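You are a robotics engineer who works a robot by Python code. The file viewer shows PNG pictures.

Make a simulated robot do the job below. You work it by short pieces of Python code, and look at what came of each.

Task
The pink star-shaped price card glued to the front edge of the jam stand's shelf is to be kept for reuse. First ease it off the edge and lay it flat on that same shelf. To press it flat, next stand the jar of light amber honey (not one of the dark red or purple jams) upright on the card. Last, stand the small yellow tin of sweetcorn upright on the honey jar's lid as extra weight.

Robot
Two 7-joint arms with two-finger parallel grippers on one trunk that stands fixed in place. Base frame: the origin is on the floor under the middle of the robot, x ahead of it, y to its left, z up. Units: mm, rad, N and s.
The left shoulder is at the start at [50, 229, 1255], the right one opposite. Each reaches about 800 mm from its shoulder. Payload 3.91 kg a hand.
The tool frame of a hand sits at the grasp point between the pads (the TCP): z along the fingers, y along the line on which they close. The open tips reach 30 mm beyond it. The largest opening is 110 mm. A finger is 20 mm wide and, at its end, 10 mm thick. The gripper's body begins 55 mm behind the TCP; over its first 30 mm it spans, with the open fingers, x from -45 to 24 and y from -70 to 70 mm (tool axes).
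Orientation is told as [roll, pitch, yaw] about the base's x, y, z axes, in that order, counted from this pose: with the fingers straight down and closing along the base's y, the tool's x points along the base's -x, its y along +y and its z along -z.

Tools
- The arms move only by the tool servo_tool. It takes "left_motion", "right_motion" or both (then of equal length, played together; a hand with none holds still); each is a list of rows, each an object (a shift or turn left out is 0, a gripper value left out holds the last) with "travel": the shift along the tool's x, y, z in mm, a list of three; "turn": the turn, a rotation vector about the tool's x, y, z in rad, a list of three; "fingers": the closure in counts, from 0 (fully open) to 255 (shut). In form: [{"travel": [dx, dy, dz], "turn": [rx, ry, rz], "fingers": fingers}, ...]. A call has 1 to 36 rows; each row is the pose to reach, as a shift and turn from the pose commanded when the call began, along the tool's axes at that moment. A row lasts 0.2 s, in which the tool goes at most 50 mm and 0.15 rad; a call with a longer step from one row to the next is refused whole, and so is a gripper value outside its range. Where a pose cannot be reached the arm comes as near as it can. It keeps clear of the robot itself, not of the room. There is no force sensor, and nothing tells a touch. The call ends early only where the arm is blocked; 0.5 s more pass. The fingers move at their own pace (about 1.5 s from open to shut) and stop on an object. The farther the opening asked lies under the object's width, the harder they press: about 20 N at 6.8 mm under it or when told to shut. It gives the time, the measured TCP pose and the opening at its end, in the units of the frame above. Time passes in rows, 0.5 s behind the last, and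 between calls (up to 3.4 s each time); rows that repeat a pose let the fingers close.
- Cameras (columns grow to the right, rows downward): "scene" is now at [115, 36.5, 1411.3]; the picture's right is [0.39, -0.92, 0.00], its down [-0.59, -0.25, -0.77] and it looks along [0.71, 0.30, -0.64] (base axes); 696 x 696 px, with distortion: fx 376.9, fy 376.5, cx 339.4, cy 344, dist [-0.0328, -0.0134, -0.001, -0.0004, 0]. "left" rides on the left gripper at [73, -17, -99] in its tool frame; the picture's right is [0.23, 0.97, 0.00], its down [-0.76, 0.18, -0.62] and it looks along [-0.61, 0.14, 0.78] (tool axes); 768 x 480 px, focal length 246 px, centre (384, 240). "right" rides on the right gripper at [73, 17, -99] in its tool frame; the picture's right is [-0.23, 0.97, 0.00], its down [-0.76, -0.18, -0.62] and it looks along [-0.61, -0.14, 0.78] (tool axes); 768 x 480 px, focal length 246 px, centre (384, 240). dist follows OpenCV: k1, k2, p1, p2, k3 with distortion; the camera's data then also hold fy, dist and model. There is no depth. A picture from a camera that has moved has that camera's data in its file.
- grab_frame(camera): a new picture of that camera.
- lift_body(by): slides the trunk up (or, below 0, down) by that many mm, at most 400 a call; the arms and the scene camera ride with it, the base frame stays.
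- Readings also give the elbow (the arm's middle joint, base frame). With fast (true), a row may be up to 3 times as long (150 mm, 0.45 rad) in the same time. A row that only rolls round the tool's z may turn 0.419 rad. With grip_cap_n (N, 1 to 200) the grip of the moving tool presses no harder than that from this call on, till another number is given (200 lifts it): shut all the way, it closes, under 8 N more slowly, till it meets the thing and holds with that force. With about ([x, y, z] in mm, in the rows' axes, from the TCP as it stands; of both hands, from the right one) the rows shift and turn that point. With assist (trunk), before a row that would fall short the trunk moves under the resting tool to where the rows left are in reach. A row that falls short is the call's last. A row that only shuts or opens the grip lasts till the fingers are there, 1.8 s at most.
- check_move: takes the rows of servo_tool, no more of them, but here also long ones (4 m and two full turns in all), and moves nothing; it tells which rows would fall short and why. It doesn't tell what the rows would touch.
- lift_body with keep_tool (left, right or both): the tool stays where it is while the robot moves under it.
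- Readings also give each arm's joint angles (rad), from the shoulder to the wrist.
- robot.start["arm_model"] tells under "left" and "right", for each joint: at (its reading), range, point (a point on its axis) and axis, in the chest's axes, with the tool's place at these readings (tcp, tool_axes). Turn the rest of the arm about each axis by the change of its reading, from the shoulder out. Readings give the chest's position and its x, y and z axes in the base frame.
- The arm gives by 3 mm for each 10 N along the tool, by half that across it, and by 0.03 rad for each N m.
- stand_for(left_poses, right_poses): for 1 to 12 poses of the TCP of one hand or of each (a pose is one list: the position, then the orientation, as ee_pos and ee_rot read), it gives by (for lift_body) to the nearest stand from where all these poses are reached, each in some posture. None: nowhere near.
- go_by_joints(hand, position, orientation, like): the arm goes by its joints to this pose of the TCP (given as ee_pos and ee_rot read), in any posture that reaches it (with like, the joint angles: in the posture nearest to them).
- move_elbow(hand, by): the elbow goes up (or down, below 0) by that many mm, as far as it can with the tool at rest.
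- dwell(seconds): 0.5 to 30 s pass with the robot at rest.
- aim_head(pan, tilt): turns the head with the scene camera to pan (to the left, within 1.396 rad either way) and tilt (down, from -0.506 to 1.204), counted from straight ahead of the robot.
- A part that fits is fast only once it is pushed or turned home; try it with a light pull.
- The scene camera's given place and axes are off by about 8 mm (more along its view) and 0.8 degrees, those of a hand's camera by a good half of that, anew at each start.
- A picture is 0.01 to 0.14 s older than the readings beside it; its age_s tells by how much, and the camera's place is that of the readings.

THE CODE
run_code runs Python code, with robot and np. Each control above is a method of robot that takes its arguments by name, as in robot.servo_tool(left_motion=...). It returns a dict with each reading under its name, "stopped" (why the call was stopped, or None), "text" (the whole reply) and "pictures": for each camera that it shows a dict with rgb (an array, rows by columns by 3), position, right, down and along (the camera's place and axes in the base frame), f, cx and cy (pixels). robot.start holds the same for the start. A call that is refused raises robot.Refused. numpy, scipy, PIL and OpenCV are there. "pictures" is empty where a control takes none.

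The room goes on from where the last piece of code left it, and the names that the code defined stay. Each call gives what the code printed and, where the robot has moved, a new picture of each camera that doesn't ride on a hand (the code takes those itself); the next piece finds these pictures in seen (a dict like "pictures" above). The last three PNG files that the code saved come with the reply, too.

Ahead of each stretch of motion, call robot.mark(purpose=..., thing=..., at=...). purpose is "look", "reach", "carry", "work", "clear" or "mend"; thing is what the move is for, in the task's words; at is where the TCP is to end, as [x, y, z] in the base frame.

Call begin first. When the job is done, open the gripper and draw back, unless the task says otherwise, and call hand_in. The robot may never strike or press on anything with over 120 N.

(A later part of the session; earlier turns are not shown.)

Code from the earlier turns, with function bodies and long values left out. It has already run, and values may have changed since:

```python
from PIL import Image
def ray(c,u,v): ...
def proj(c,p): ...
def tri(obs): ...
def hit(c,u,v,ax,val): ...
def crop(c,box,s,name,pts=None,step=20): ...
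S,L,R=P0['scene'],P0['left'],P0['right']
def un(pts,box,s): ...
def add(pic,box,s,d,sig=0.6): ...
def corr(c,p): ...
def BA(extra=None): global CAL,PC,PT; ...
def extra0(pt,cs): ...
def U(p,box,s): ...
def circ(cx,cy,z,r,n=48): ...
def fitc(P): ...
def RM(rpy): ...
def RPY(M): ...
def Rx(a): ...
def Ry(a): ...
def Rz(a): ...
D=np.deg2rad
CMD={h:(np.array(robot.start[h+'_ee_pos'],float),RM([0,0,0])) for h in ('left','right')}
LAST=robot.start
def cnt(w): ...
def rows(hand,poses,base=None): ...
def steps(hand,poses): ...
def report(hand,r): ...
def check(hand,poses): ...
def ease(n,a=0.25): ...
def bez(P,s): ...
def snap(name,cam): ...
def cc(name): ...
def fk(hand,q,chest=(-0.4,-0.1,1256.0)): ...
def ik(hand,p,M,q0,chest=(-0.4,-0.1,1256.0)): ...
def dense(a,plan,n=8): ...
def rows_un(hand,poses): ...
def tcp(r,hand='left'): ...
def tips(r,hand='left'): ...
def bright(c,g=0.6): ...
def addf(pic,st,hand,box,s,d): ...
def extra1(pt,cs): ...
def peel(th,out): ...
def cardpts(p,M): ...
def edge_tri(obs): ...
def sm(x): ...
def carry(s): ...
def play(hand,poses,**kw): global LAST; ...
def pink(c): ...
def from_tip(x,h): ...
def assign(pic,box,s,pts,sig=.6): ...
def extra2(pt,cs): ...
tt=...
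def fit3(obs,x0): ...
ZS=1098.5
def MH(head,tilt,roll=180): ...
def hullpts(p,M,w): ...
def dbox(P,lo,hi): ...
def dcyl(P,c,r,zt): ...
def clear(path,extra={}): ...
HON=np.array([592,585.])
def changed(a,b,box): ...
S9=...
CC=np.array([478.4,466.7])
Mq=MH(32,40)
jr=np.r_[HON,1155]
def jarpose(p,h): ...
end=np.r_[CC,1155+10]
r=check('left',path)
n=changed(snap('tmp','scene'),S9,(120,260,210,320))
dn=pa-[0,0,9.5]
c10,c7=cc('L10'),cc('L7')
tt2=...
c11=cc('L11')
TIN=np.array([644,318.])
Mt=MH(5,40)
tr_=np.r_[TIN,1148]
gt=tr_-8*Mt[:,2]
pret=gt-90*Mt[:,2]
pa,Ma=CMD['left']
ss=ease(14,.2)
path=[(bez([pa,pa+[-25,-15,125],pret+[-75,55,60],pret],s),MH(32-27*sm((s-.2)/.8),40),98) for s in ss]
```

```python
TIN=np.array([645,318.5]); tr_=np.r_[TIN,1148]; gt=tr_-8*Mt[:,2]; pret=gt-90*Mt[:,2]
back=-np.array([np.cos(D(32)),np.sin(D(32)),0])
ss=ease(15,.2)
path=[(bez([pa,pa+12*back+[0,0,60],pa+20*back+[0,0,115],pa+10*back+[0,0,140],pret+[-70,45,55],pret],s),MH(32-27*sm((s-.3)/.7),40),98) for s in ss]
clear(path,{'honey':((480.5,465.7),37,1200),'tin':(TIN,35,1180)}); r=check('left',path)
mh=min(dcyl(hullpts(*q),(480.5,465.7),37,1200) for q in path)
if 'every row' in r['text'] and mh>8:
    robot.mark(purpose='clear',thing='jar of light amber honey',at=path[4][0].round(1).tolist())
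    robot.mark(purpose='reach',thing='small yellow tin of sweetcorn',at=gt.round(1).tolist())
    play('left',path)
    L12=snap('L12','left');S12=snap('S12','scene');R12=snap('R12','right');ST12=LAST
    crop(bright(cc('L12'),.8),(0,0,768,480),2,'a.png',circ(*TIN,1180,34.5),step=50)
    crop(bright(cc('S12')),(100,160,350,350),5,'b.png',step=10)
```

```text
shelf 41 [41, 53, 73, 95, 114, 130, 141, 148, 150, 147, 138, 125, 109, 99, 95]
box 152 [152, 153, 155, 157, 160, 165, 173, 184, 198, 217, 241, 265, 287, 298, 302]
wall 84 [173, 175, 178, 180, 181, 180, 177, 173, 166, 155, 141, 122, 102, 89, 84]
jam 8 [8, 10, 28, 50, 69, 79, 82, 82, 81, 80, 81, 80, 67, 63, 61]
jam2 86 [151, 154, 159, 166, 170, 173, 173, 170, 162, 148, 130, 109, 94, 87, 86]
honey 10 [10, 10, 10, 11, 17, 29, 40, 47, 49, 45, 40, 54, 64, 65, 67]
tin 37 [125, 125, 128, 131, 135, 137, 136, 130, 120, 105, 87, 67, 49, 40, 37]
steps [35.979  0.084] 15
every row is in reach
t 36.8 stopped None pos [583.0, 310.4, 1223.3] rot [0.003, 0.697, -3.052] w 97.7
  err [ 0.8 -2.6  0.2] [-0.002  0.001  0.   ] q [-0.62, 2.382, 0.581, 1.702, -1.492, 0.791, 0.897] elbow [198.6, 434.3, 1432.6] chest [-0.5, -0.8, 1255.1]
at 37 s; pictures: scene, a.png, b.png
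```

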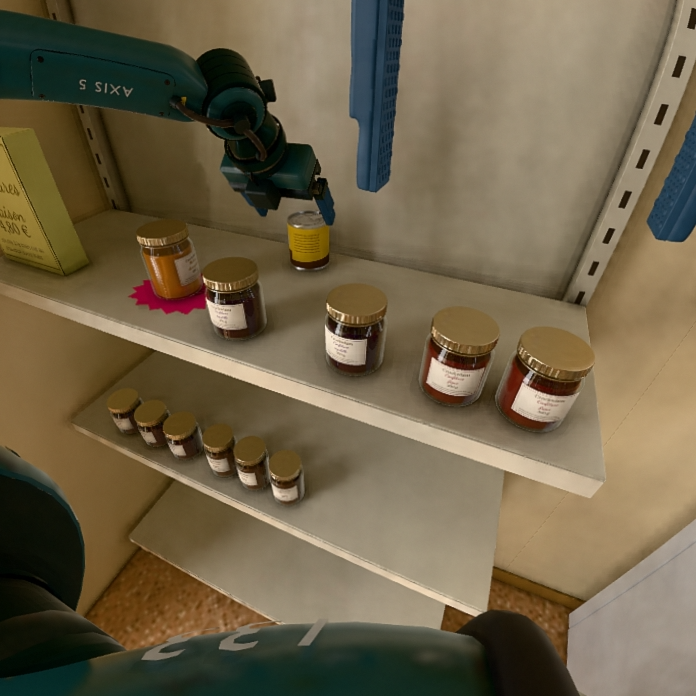

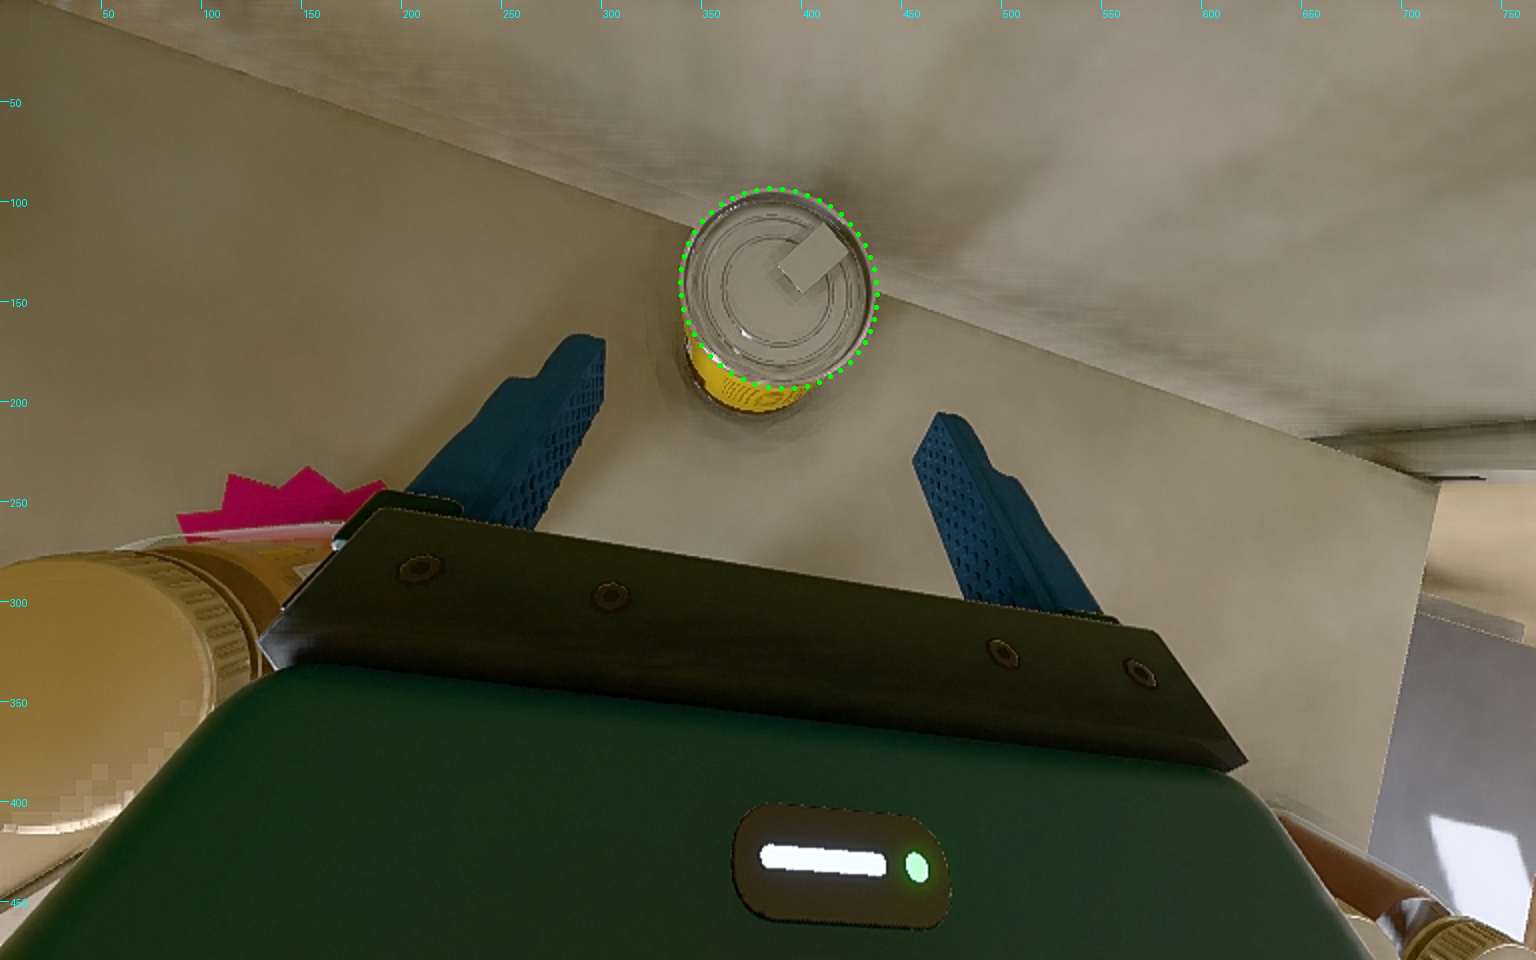

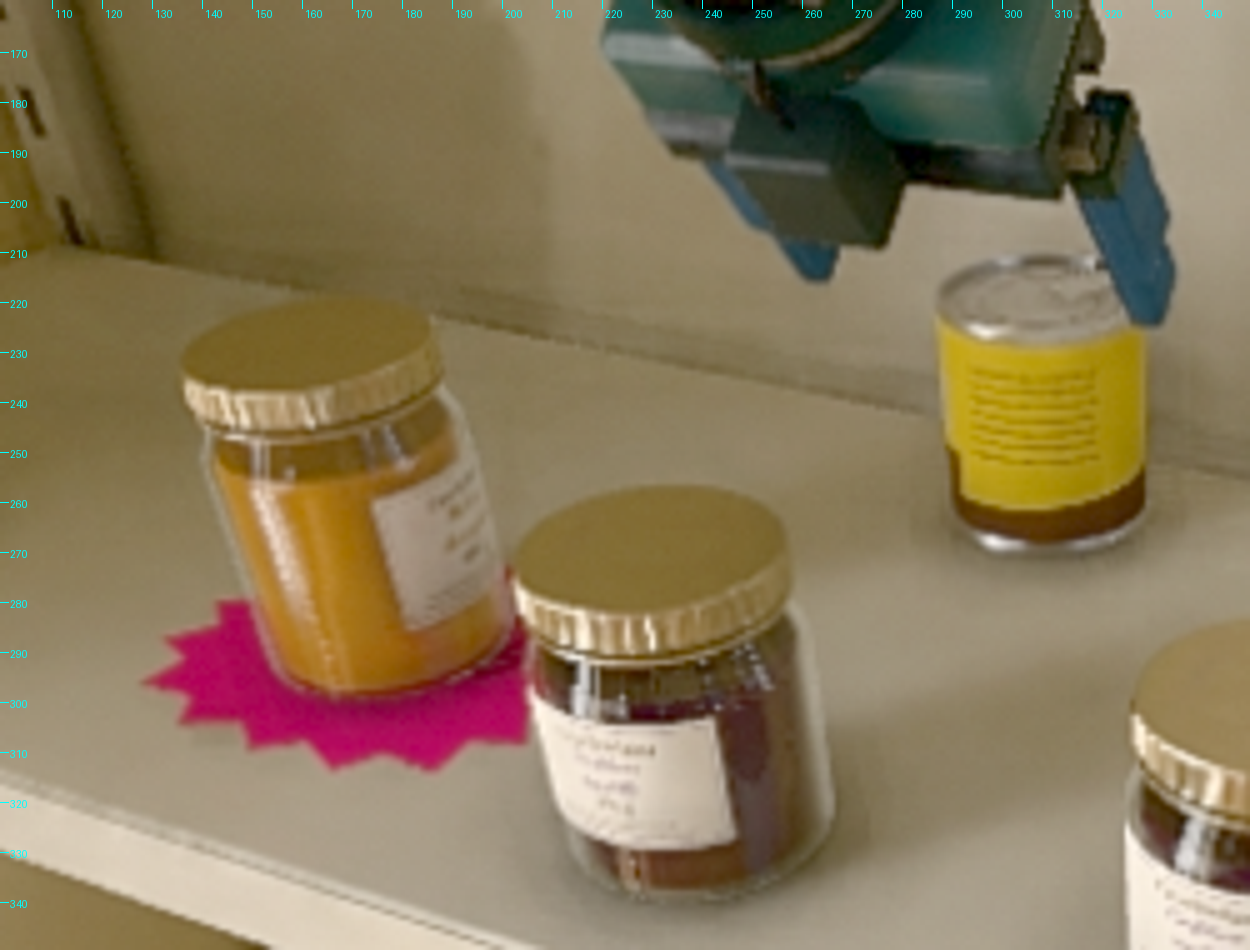

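```python
gt=gt+[0,1.3,0]
n=changed(snap('tmp','left'),L12,(320,80,460,220));print('changed px',n)
if n<150:
    robot.mark(purpose='reach',thing='small yellow tin of sweetcorn',at=gt.round(1).tolist())
    play('left',[(pret+(gt-pret)*s,Mt,98 if s<.9 else 90) for s in ease(8,.3)]+[(gt,Mt,0)])
    L13=snap('L13','left');S13=snap('S13','scene');R13=snap('R13','right');ST13=LAST
    crop(bright(cc('L13'),.8),(0,0,768,480),2,'a.png',circ(*TIN,1180,34.5),step=50)
    crop(bright(cc('S13')),(100,160,350,350),5,'b.png',circ(480.5,465.7,1200,34,24),step=10)
    crop(bright(cc('R13')),(588,120,768,280),6,'c.png',circ(480.5,465.7,1200,34,24),step=10)
```

```text
changed px 0
t 39.7 stopped None pos [639.8, 318.6, 1154.7] rot [-0.001, 0.701, -3.054] w 67.1
  err [-0.1 -0.8  0.6] [ 0.001 -0.003  0.001] q [-0.908, 2.447, 0.654, 1.487, -1.569, 0.672, 0.892] elbow [252.3, 416.6, 1394.2] chest [-0.4, -0.7, 1254.7]
at 40 s; pictures: scene, a.png, b.png, c.png
```

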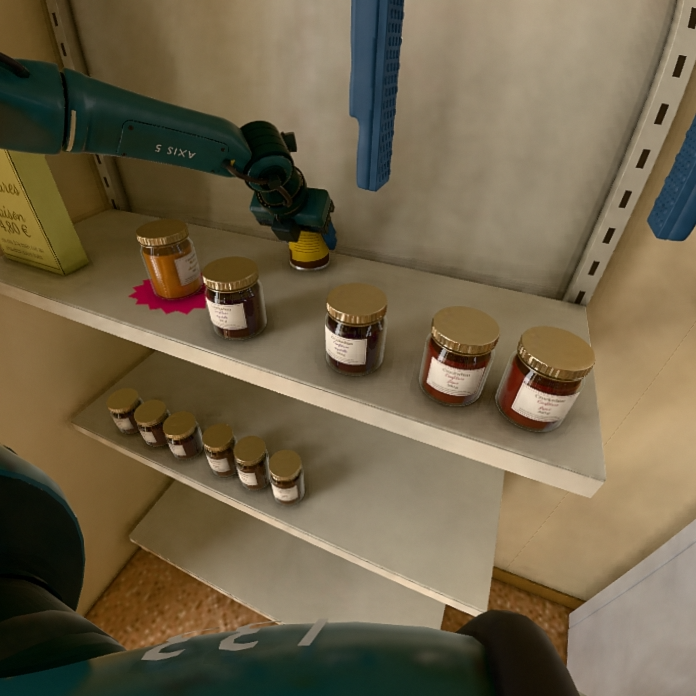

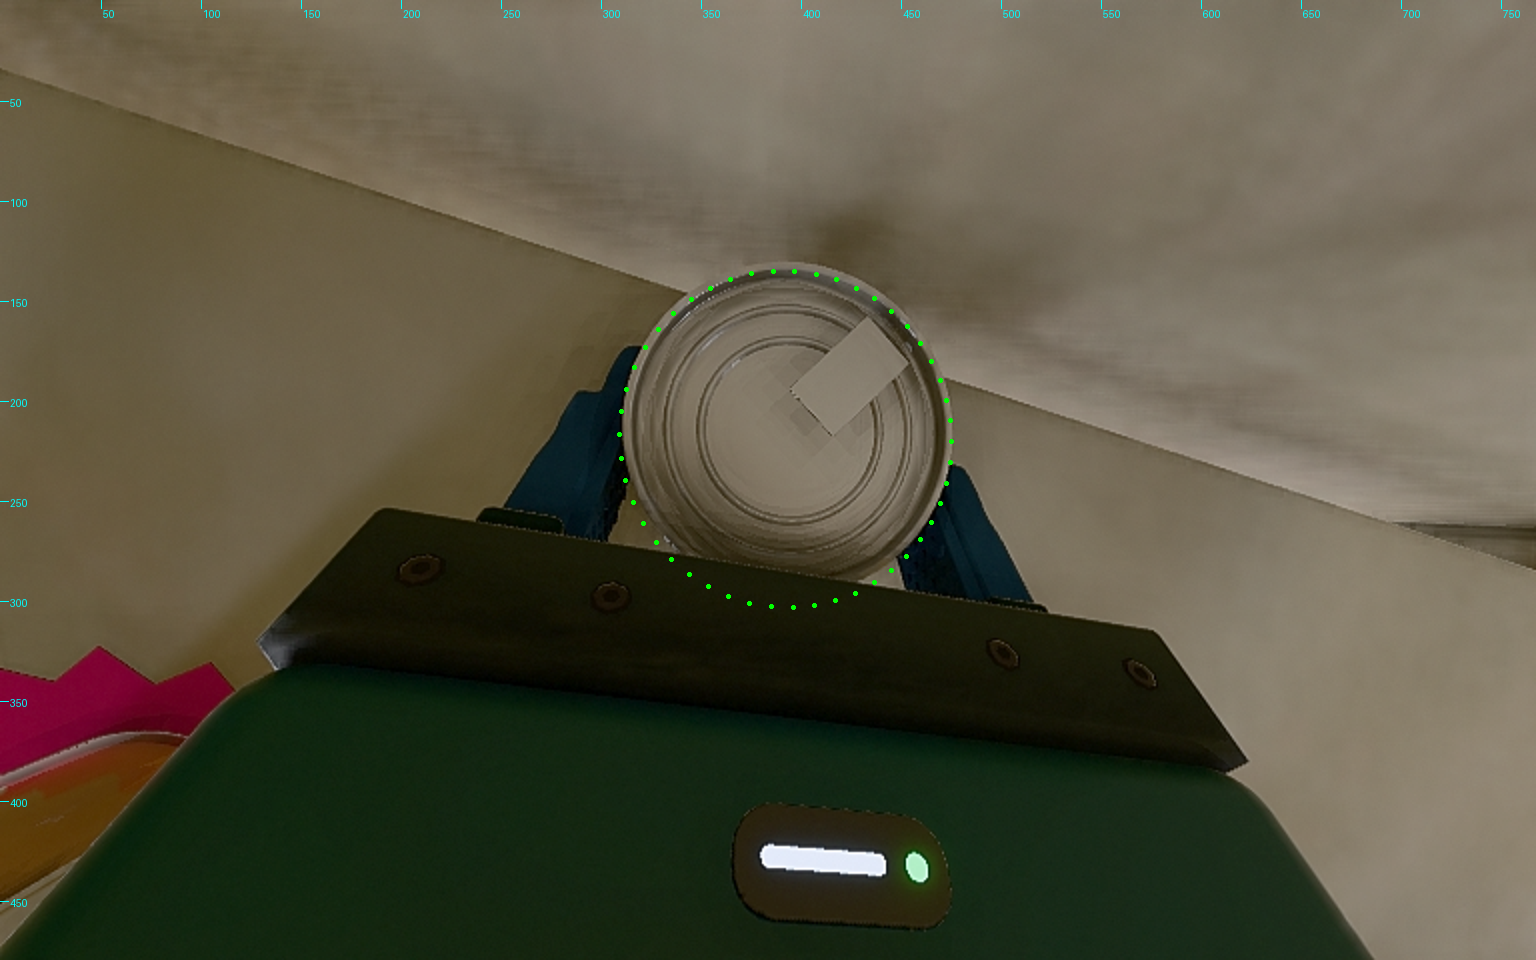

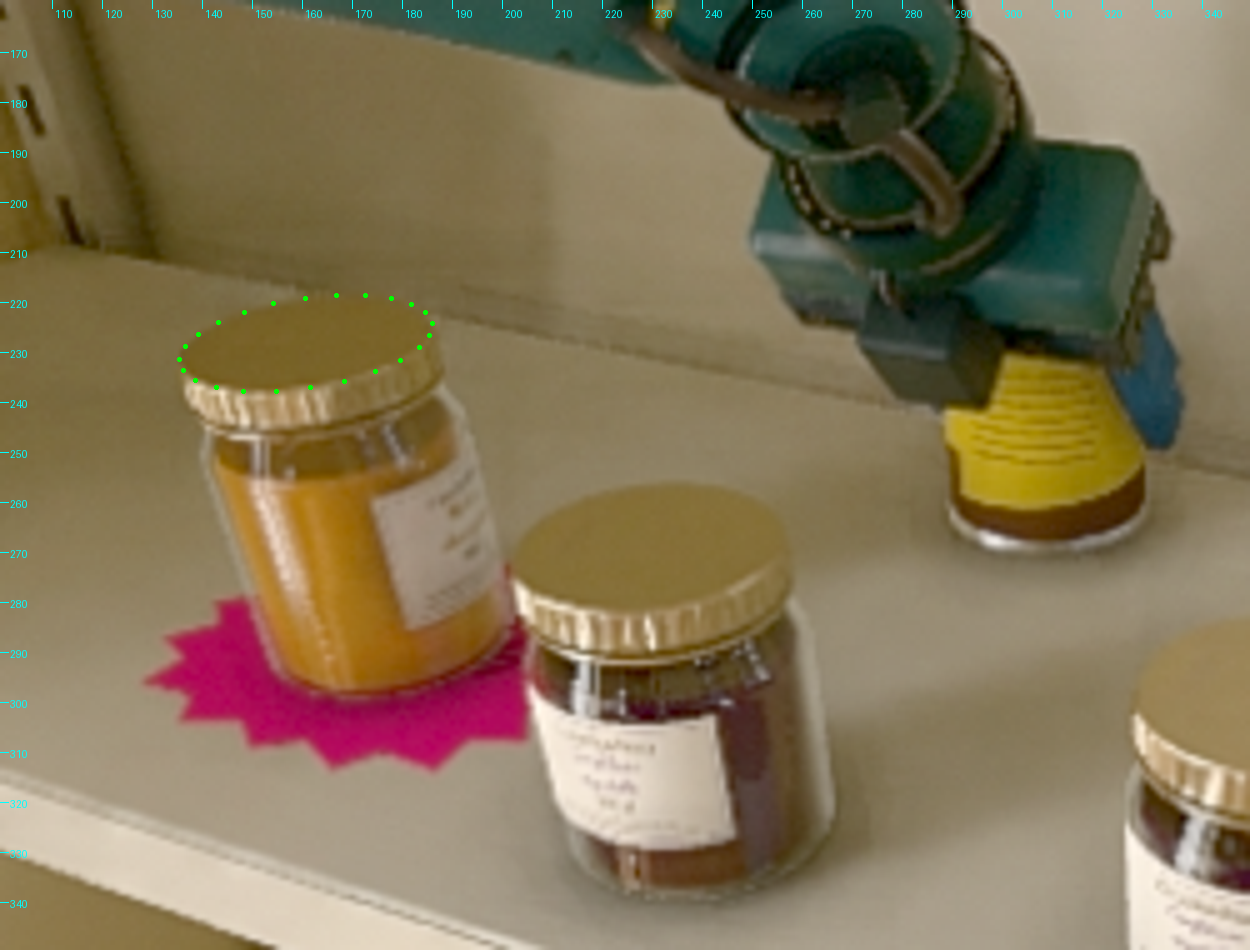

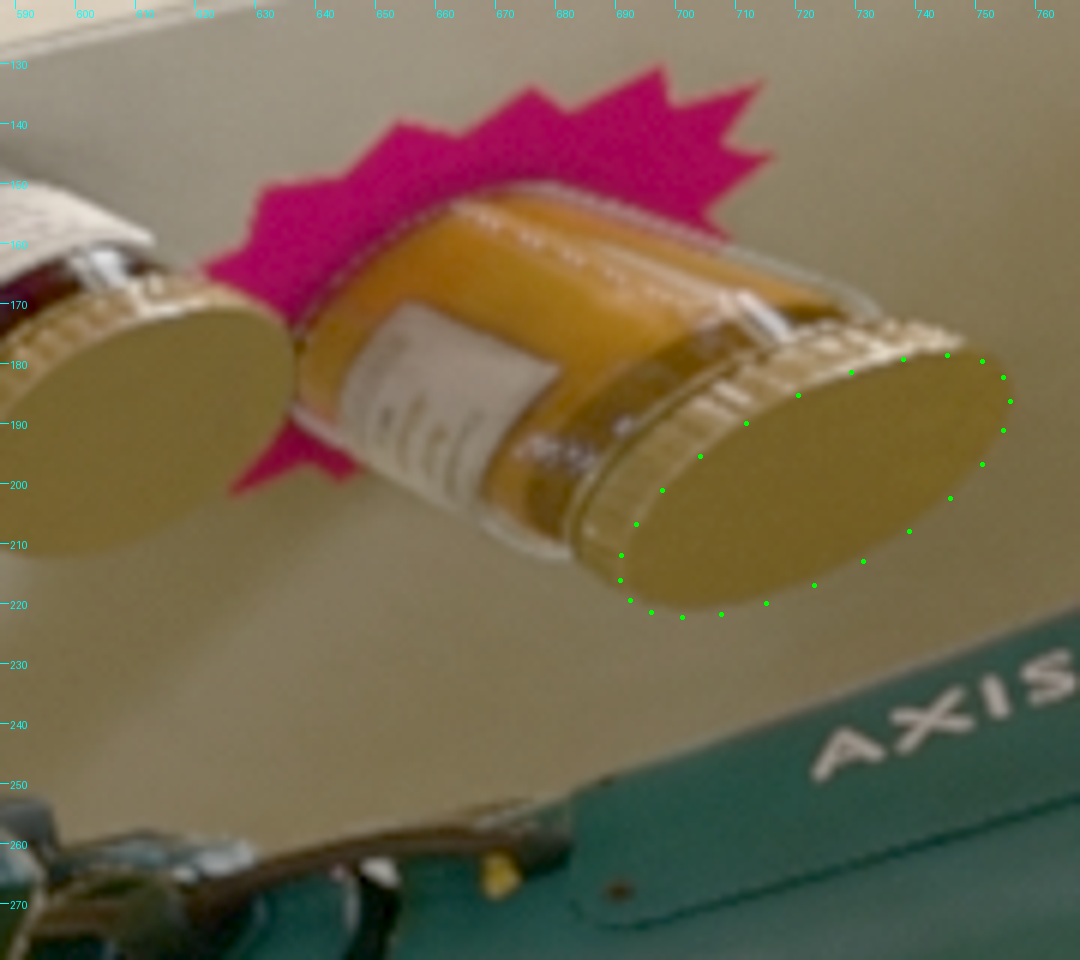

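```python
c13=cc('L13')
tc,res=fitc([hit(c13,*U(p,(0,0),2),2,1180) for p in [(787,262),(700,286),(643,347),(622,430),(640,510),(930,515),(953,430),(935,355),(870,285)]]);print(tc,res)
p13,M13=tcp(ST13); TB=M13.T@(np.r_[tc[:2],ZS]-p13); print('tin bottom in tool',TB)
LID=np.array([480.0,466.0,1200.0])
b0=CMD['left'][0]+Mt@TB; b1=LID+[0.3,1.0,10]
def tinpose(b,h): M=MH(h,40); return (np.array(b)-M@TB,M,0)
ss=ease(17,.22); B=[bez([b0,b0+[-8,0,90],b0+[-40,30,165],b1+[15,-15,65],b1+[0,0,25],b1],s) for s in ss]
path=[tinpose(b,5+23*sm(s)) for b,s in zip(B,ss)]
gap=[round(np.hypot(max(np.hypot(*(b[:2]-LID[:2]))-72,0),max(b[2]-1200,0))) for b in B];print('tin-honey gap',gap)
clear([(p,M,68) for p,M,_ in path],{'honey':(LID[:2],37,1200)}); r=check('left',path)
n=changed(snap('tmp','scene'),S13,(120,210,210,320));print('changed px',n)
if 'every row' in r['text'] and min(gap)>=9 and n<30:
    robot.mark(purpose='carry',thing='small yellow tin of sweetcorn',at=(path[-1][0]-[0,0,10]).round(1).tolist())
    play('left',path)
    L14=snap('L14','left');S14=snap('S14','scene');R14=snap('R14','right');ST14=LAST
    p,M=tcp(LAST);bb=p+M@TB;print('tin bottom',bb)
    crop(bright(cc('L14'),.8),(0,0,768,480),2,'a.png',circ(*LID,34,24),step=50)
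    crop(bright(cc('S14')),(80,130,260,320),6,'b.png',circ(*bb,34.5,24),step=10)
    crop(bright(cc('R14')),(608,120,768,280),6,'c.png',circ(*bb,34.5,24),step=10)
```

```text
[646.9 318.7  34.5] [-0.1 -0.1 -0.2 -0.1  0.4 -0.4  0.1  0.2  0.2]
tin bottom in tool [-30.836   0.569  47.515]
tin-honey gap [150, 148, 144, 134, 117, 96, 76, 58, 49, 48, 46, 40, 31, 22, 15, 11, 10]
shelf 31 [31, 44, 66, 93, 119, 140, 157, 168, 175, 177, 174, 168, 160, 150, 144, 140, 138]
box 160 [300, 300, 298, 293, 284, 270, 252, 233, 215, 200, 187, 175, 167, 162, 161, 160, 160]
wall 28 [28, 29, 33, 41, 52, 67, 84, 103, 121, 139, 154, 166, 174, 178, 179, 180, 180]
jam 60 [60, 70, 81, 93, 100, 109, 119, 126, 128, 124, 120, 117, 113, 106, 99, 95, 94]
jam2 91 [91, 96, 107, 120, 133, 145, 157, 169, 180, 189, 195, 199, 199, 197, 194, 193, 192]
honey 37 [63, 68, 71, 74, 78, 87, 93, 82, 76, 75, 73, 67, 58, 49, 42, 38, 37]
steps [30.61   0.045] 17
every row is in reach
changed px 0
t 43.3 stopped None pos [472.9, 463.7, 1267.1] rot [0.006, 0.697, -2.652] w 67.1
  err [-1.  -0.6  0.9] [-0.005 -0.001 -0.003] q [-0.175, 1.93, 0.443, 1.868, -1.717, 1.274, 0.972] elbow [90.1, 516.1, 1367.5] chest [-0.3, 0.8, 1254.6]
tin bottom [ 479.35   466.169 1210.876]
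at 43 s; pictures: scene, a.png, b.png, c.png
```

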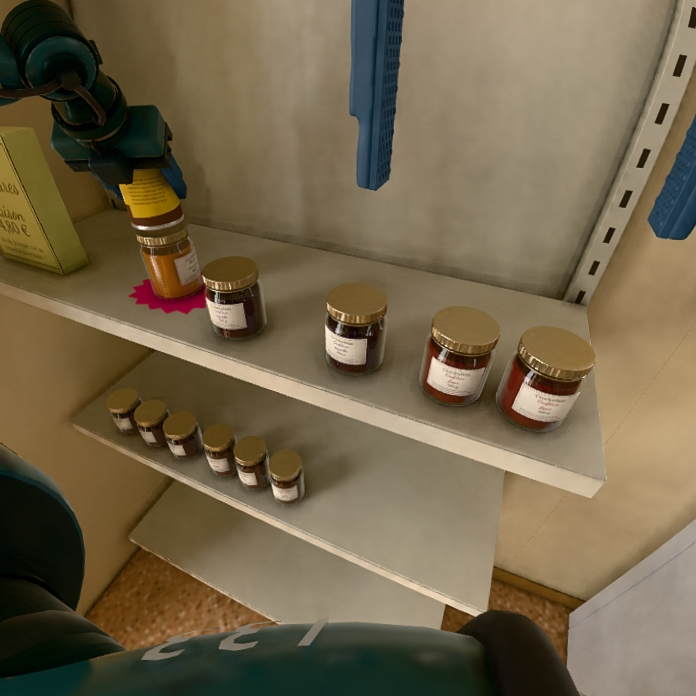

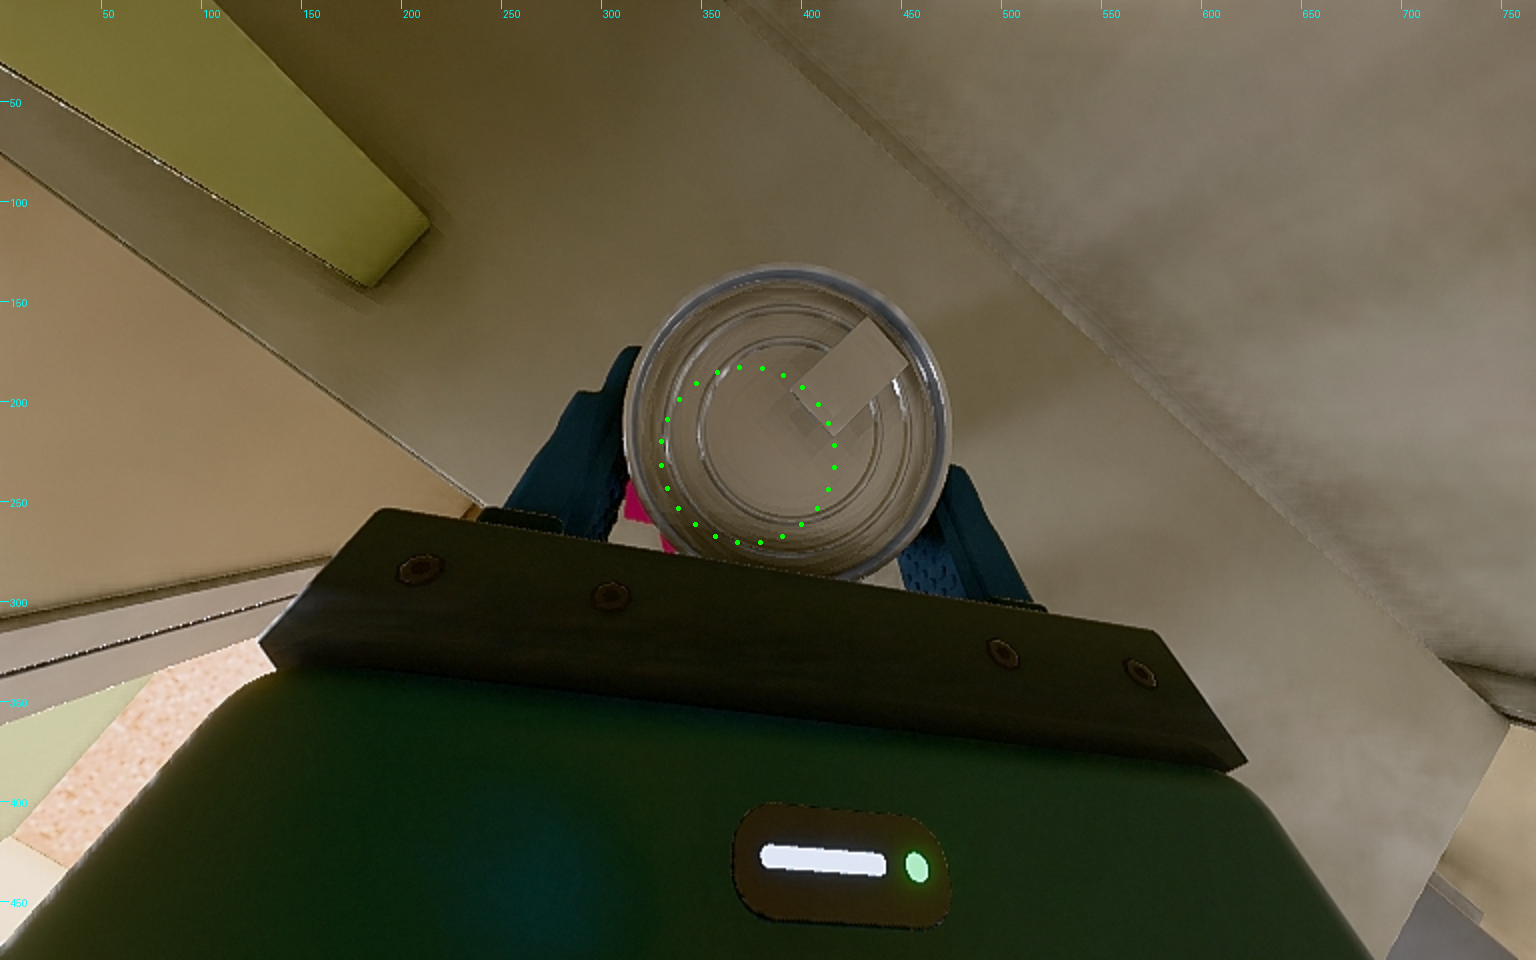

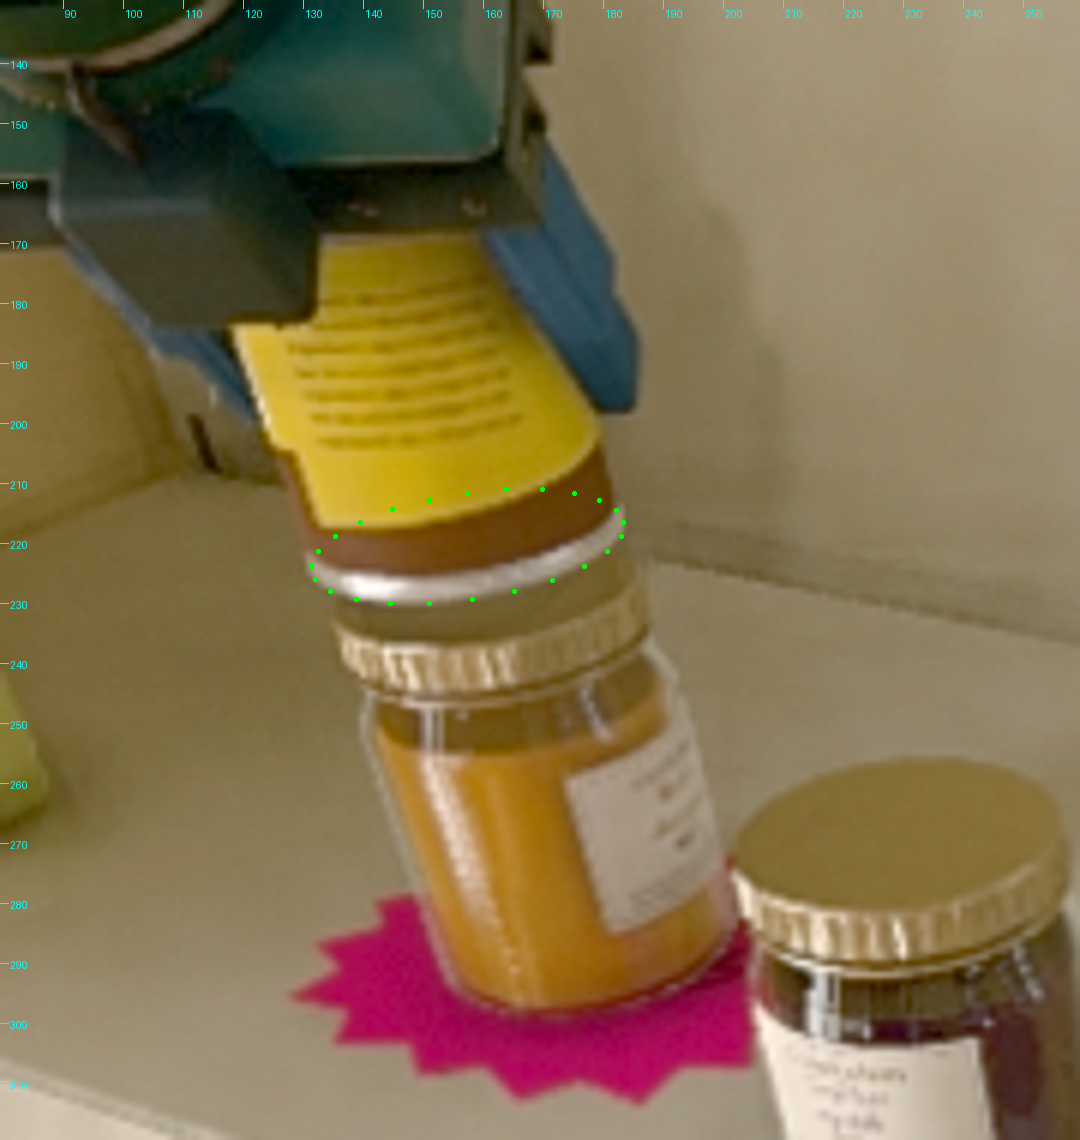

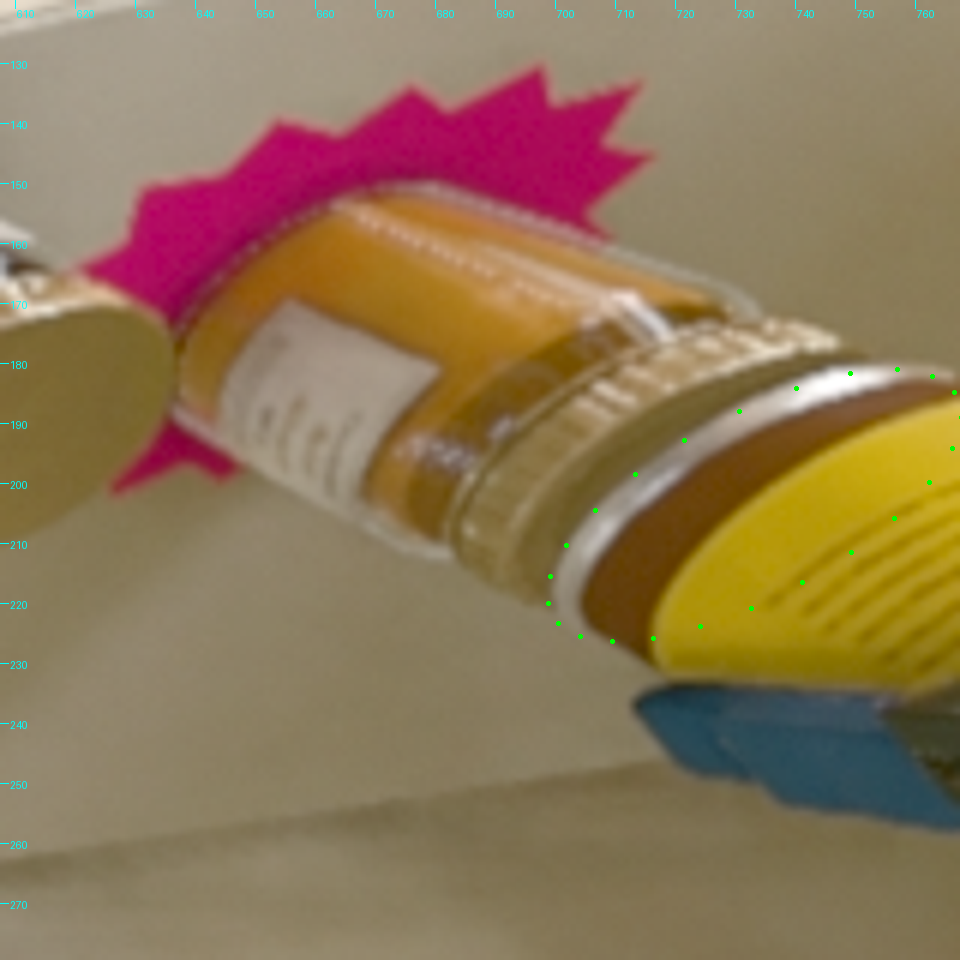

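```python
pa,Ma=CMD['left']; dn=pa+[0.3,-0.3,-11.5]
robot.mark(purpose='carry',thing='small yellow tin of sweetcorn',at=dn.round(1).tolist())
play('left',[(pa+(dn-pa)*s,Ma,0) for s in (.25,.55,.8,.94,1,1)]+[(dn,Ma,104)])
L15=snap('L15','left');S15=snap('S15','scene');R15=snap('R15','right');ST15=LAST
crop(bright(cc('L15'),.8),(0,0,768,480),2,'a.png',step=50)
crop(bright(cc('S15')),(80,130,260,320),6,'b.png',step=10)
```

```text
t 45.2 stopped None pos [473.6, 462.0, 1255.4] rot [0.003, 0.703, -2.649] w 104.2
  err [-0.6 -2.   0.7] [ 0.    -0.005  0.002] q [-0.188, 1.923, 0.428, 1.89, -1.749, 1.258, 1.007] elbow [92.2, 519.4, 1364.6] chest [-0.5, 0.6, 1254.6]
at 45 s; pictures: scene, a.png, b.png
```

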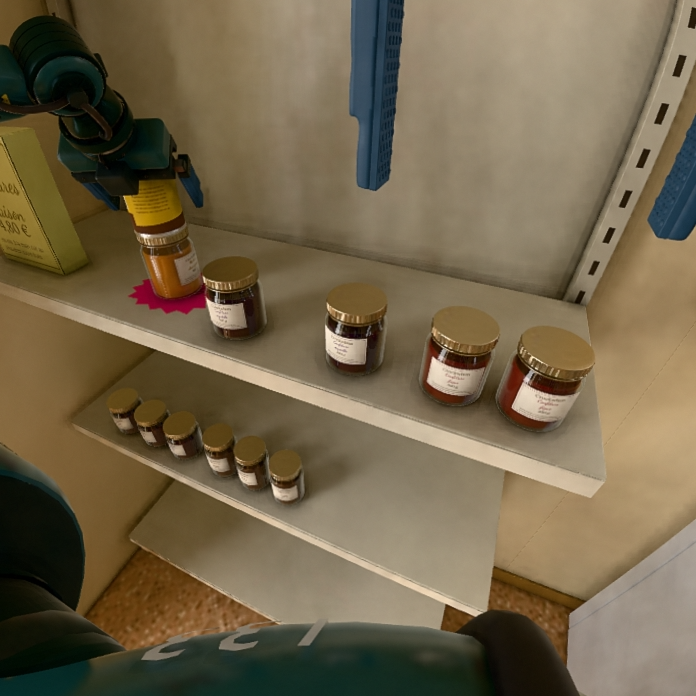

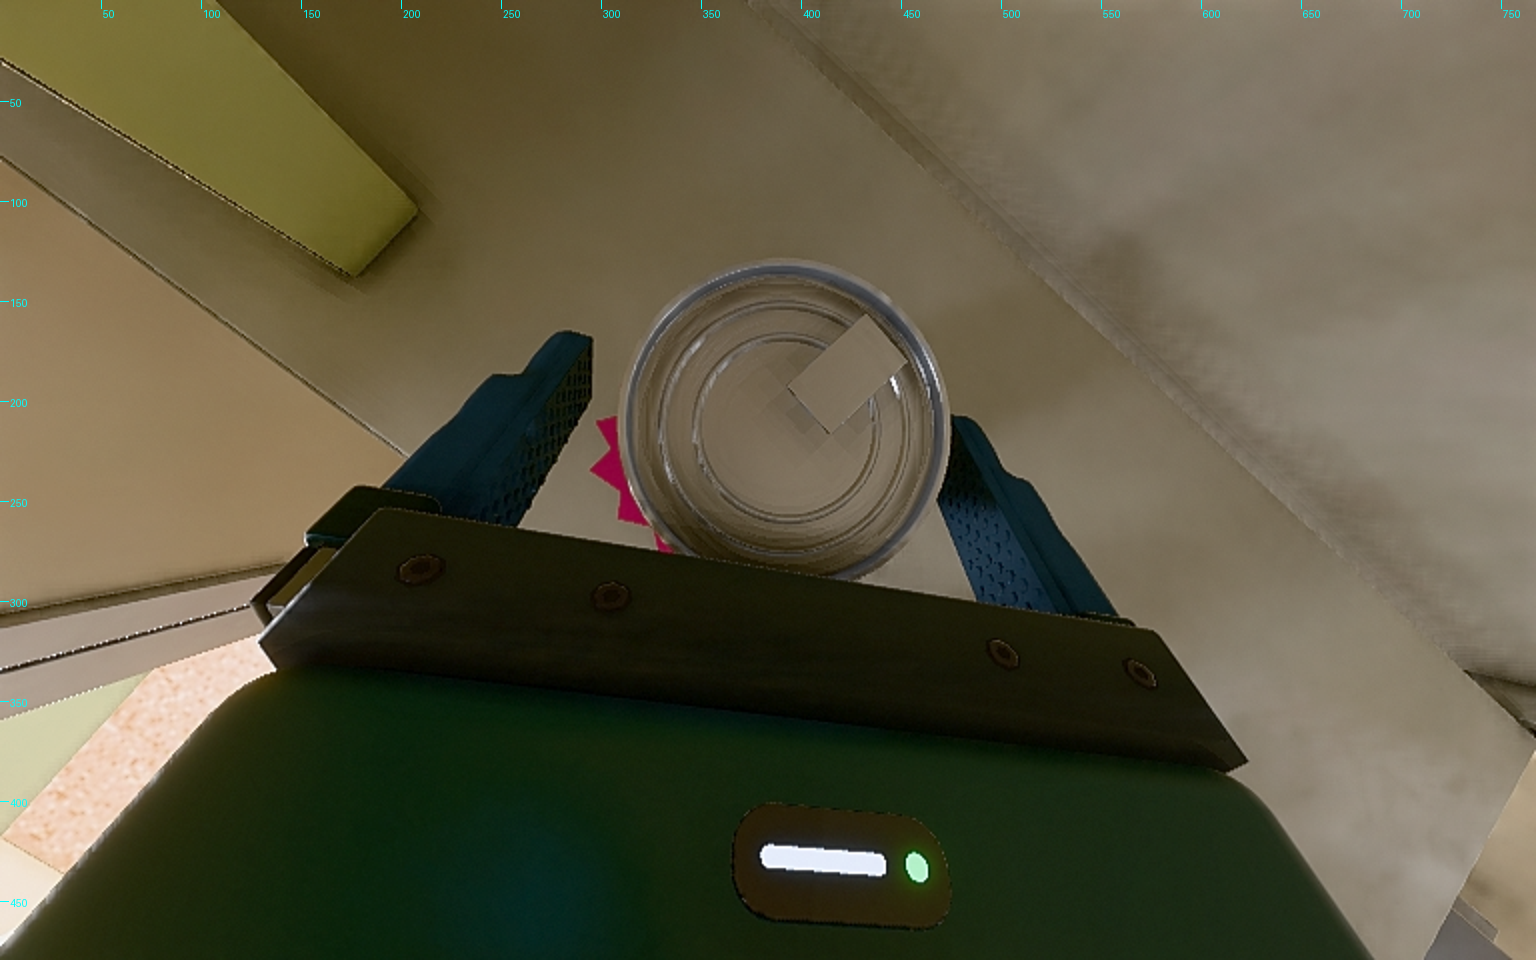

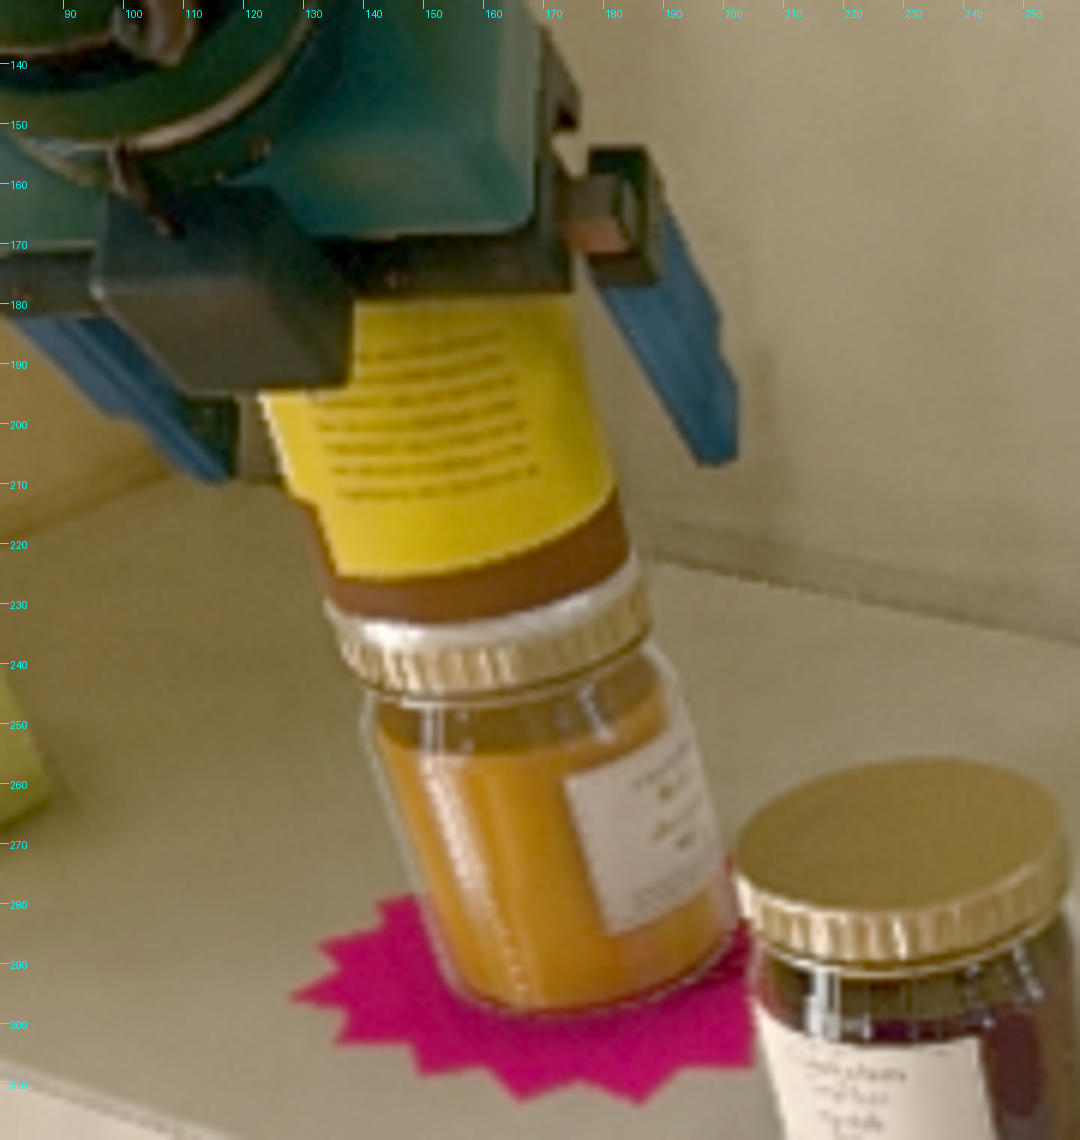

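```python
pa,Ma=CMD['left']; out=pa-130*Ma[:,2]
path=[(pa+(out-pa)*s,Ma,110) for s in ease(8,.3)]
clear(path,{'stack':(LID[:2],35,1282)}); r=check('left',path)
if 'every row' in r['text']:
    robot.mark(purpose='clear',thing='small yellow tin of sweetcorn',at=out.round(1).tolist())
    play('left',path)
    L16=snap('L16','left');S16=snap('S16','scene');R16=snap('R16','right')
    crop(bright(cc('L16'),.8),(0,0,768,480),2,'a.png',step=50)
    crop(bright(cc('S16')),(60,120,280,350),5,'b.png',step=10)
    Image.fromarray(np.hstack([S['rgb'],S16['rgb']])).save('c.png')
```

```text
shelf 131 [131, 142, 159, 177, 194, 212, 223, 226]
box 145 [145, 150, 157, 164, 172, 180, 187, 189]
wall 172 [172, 180, 193, 206, 220, 232, 241, 243]
jam 86 [86, 88, 91, 99, 111, 126, 136, 140]
jam2 187 [187, 188, 193, 200, 209, 216, 219, 220]
stack 19 [19, 20, 19, 24, 38, 56, 69, 73]
steps [23.214  0.   ] 8
every row is in reach
t 47.2 stopped None pos [400.0, 424.1, 1354.4] rot [0.002, 0.695, -2.647] w 109.9
  err [-0.4 -0.6  0.1] [-0.003  0.002  0.005] q [0.073, 1.957, 0.546, 1.967, -1.543, 1.574, 0.99] elbow [58.8, 514.4, 1380.7] chest [-0.5, 0.9, 1255.1]
at 47 s; pictures: scene, a.png, b.png, c.png
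```

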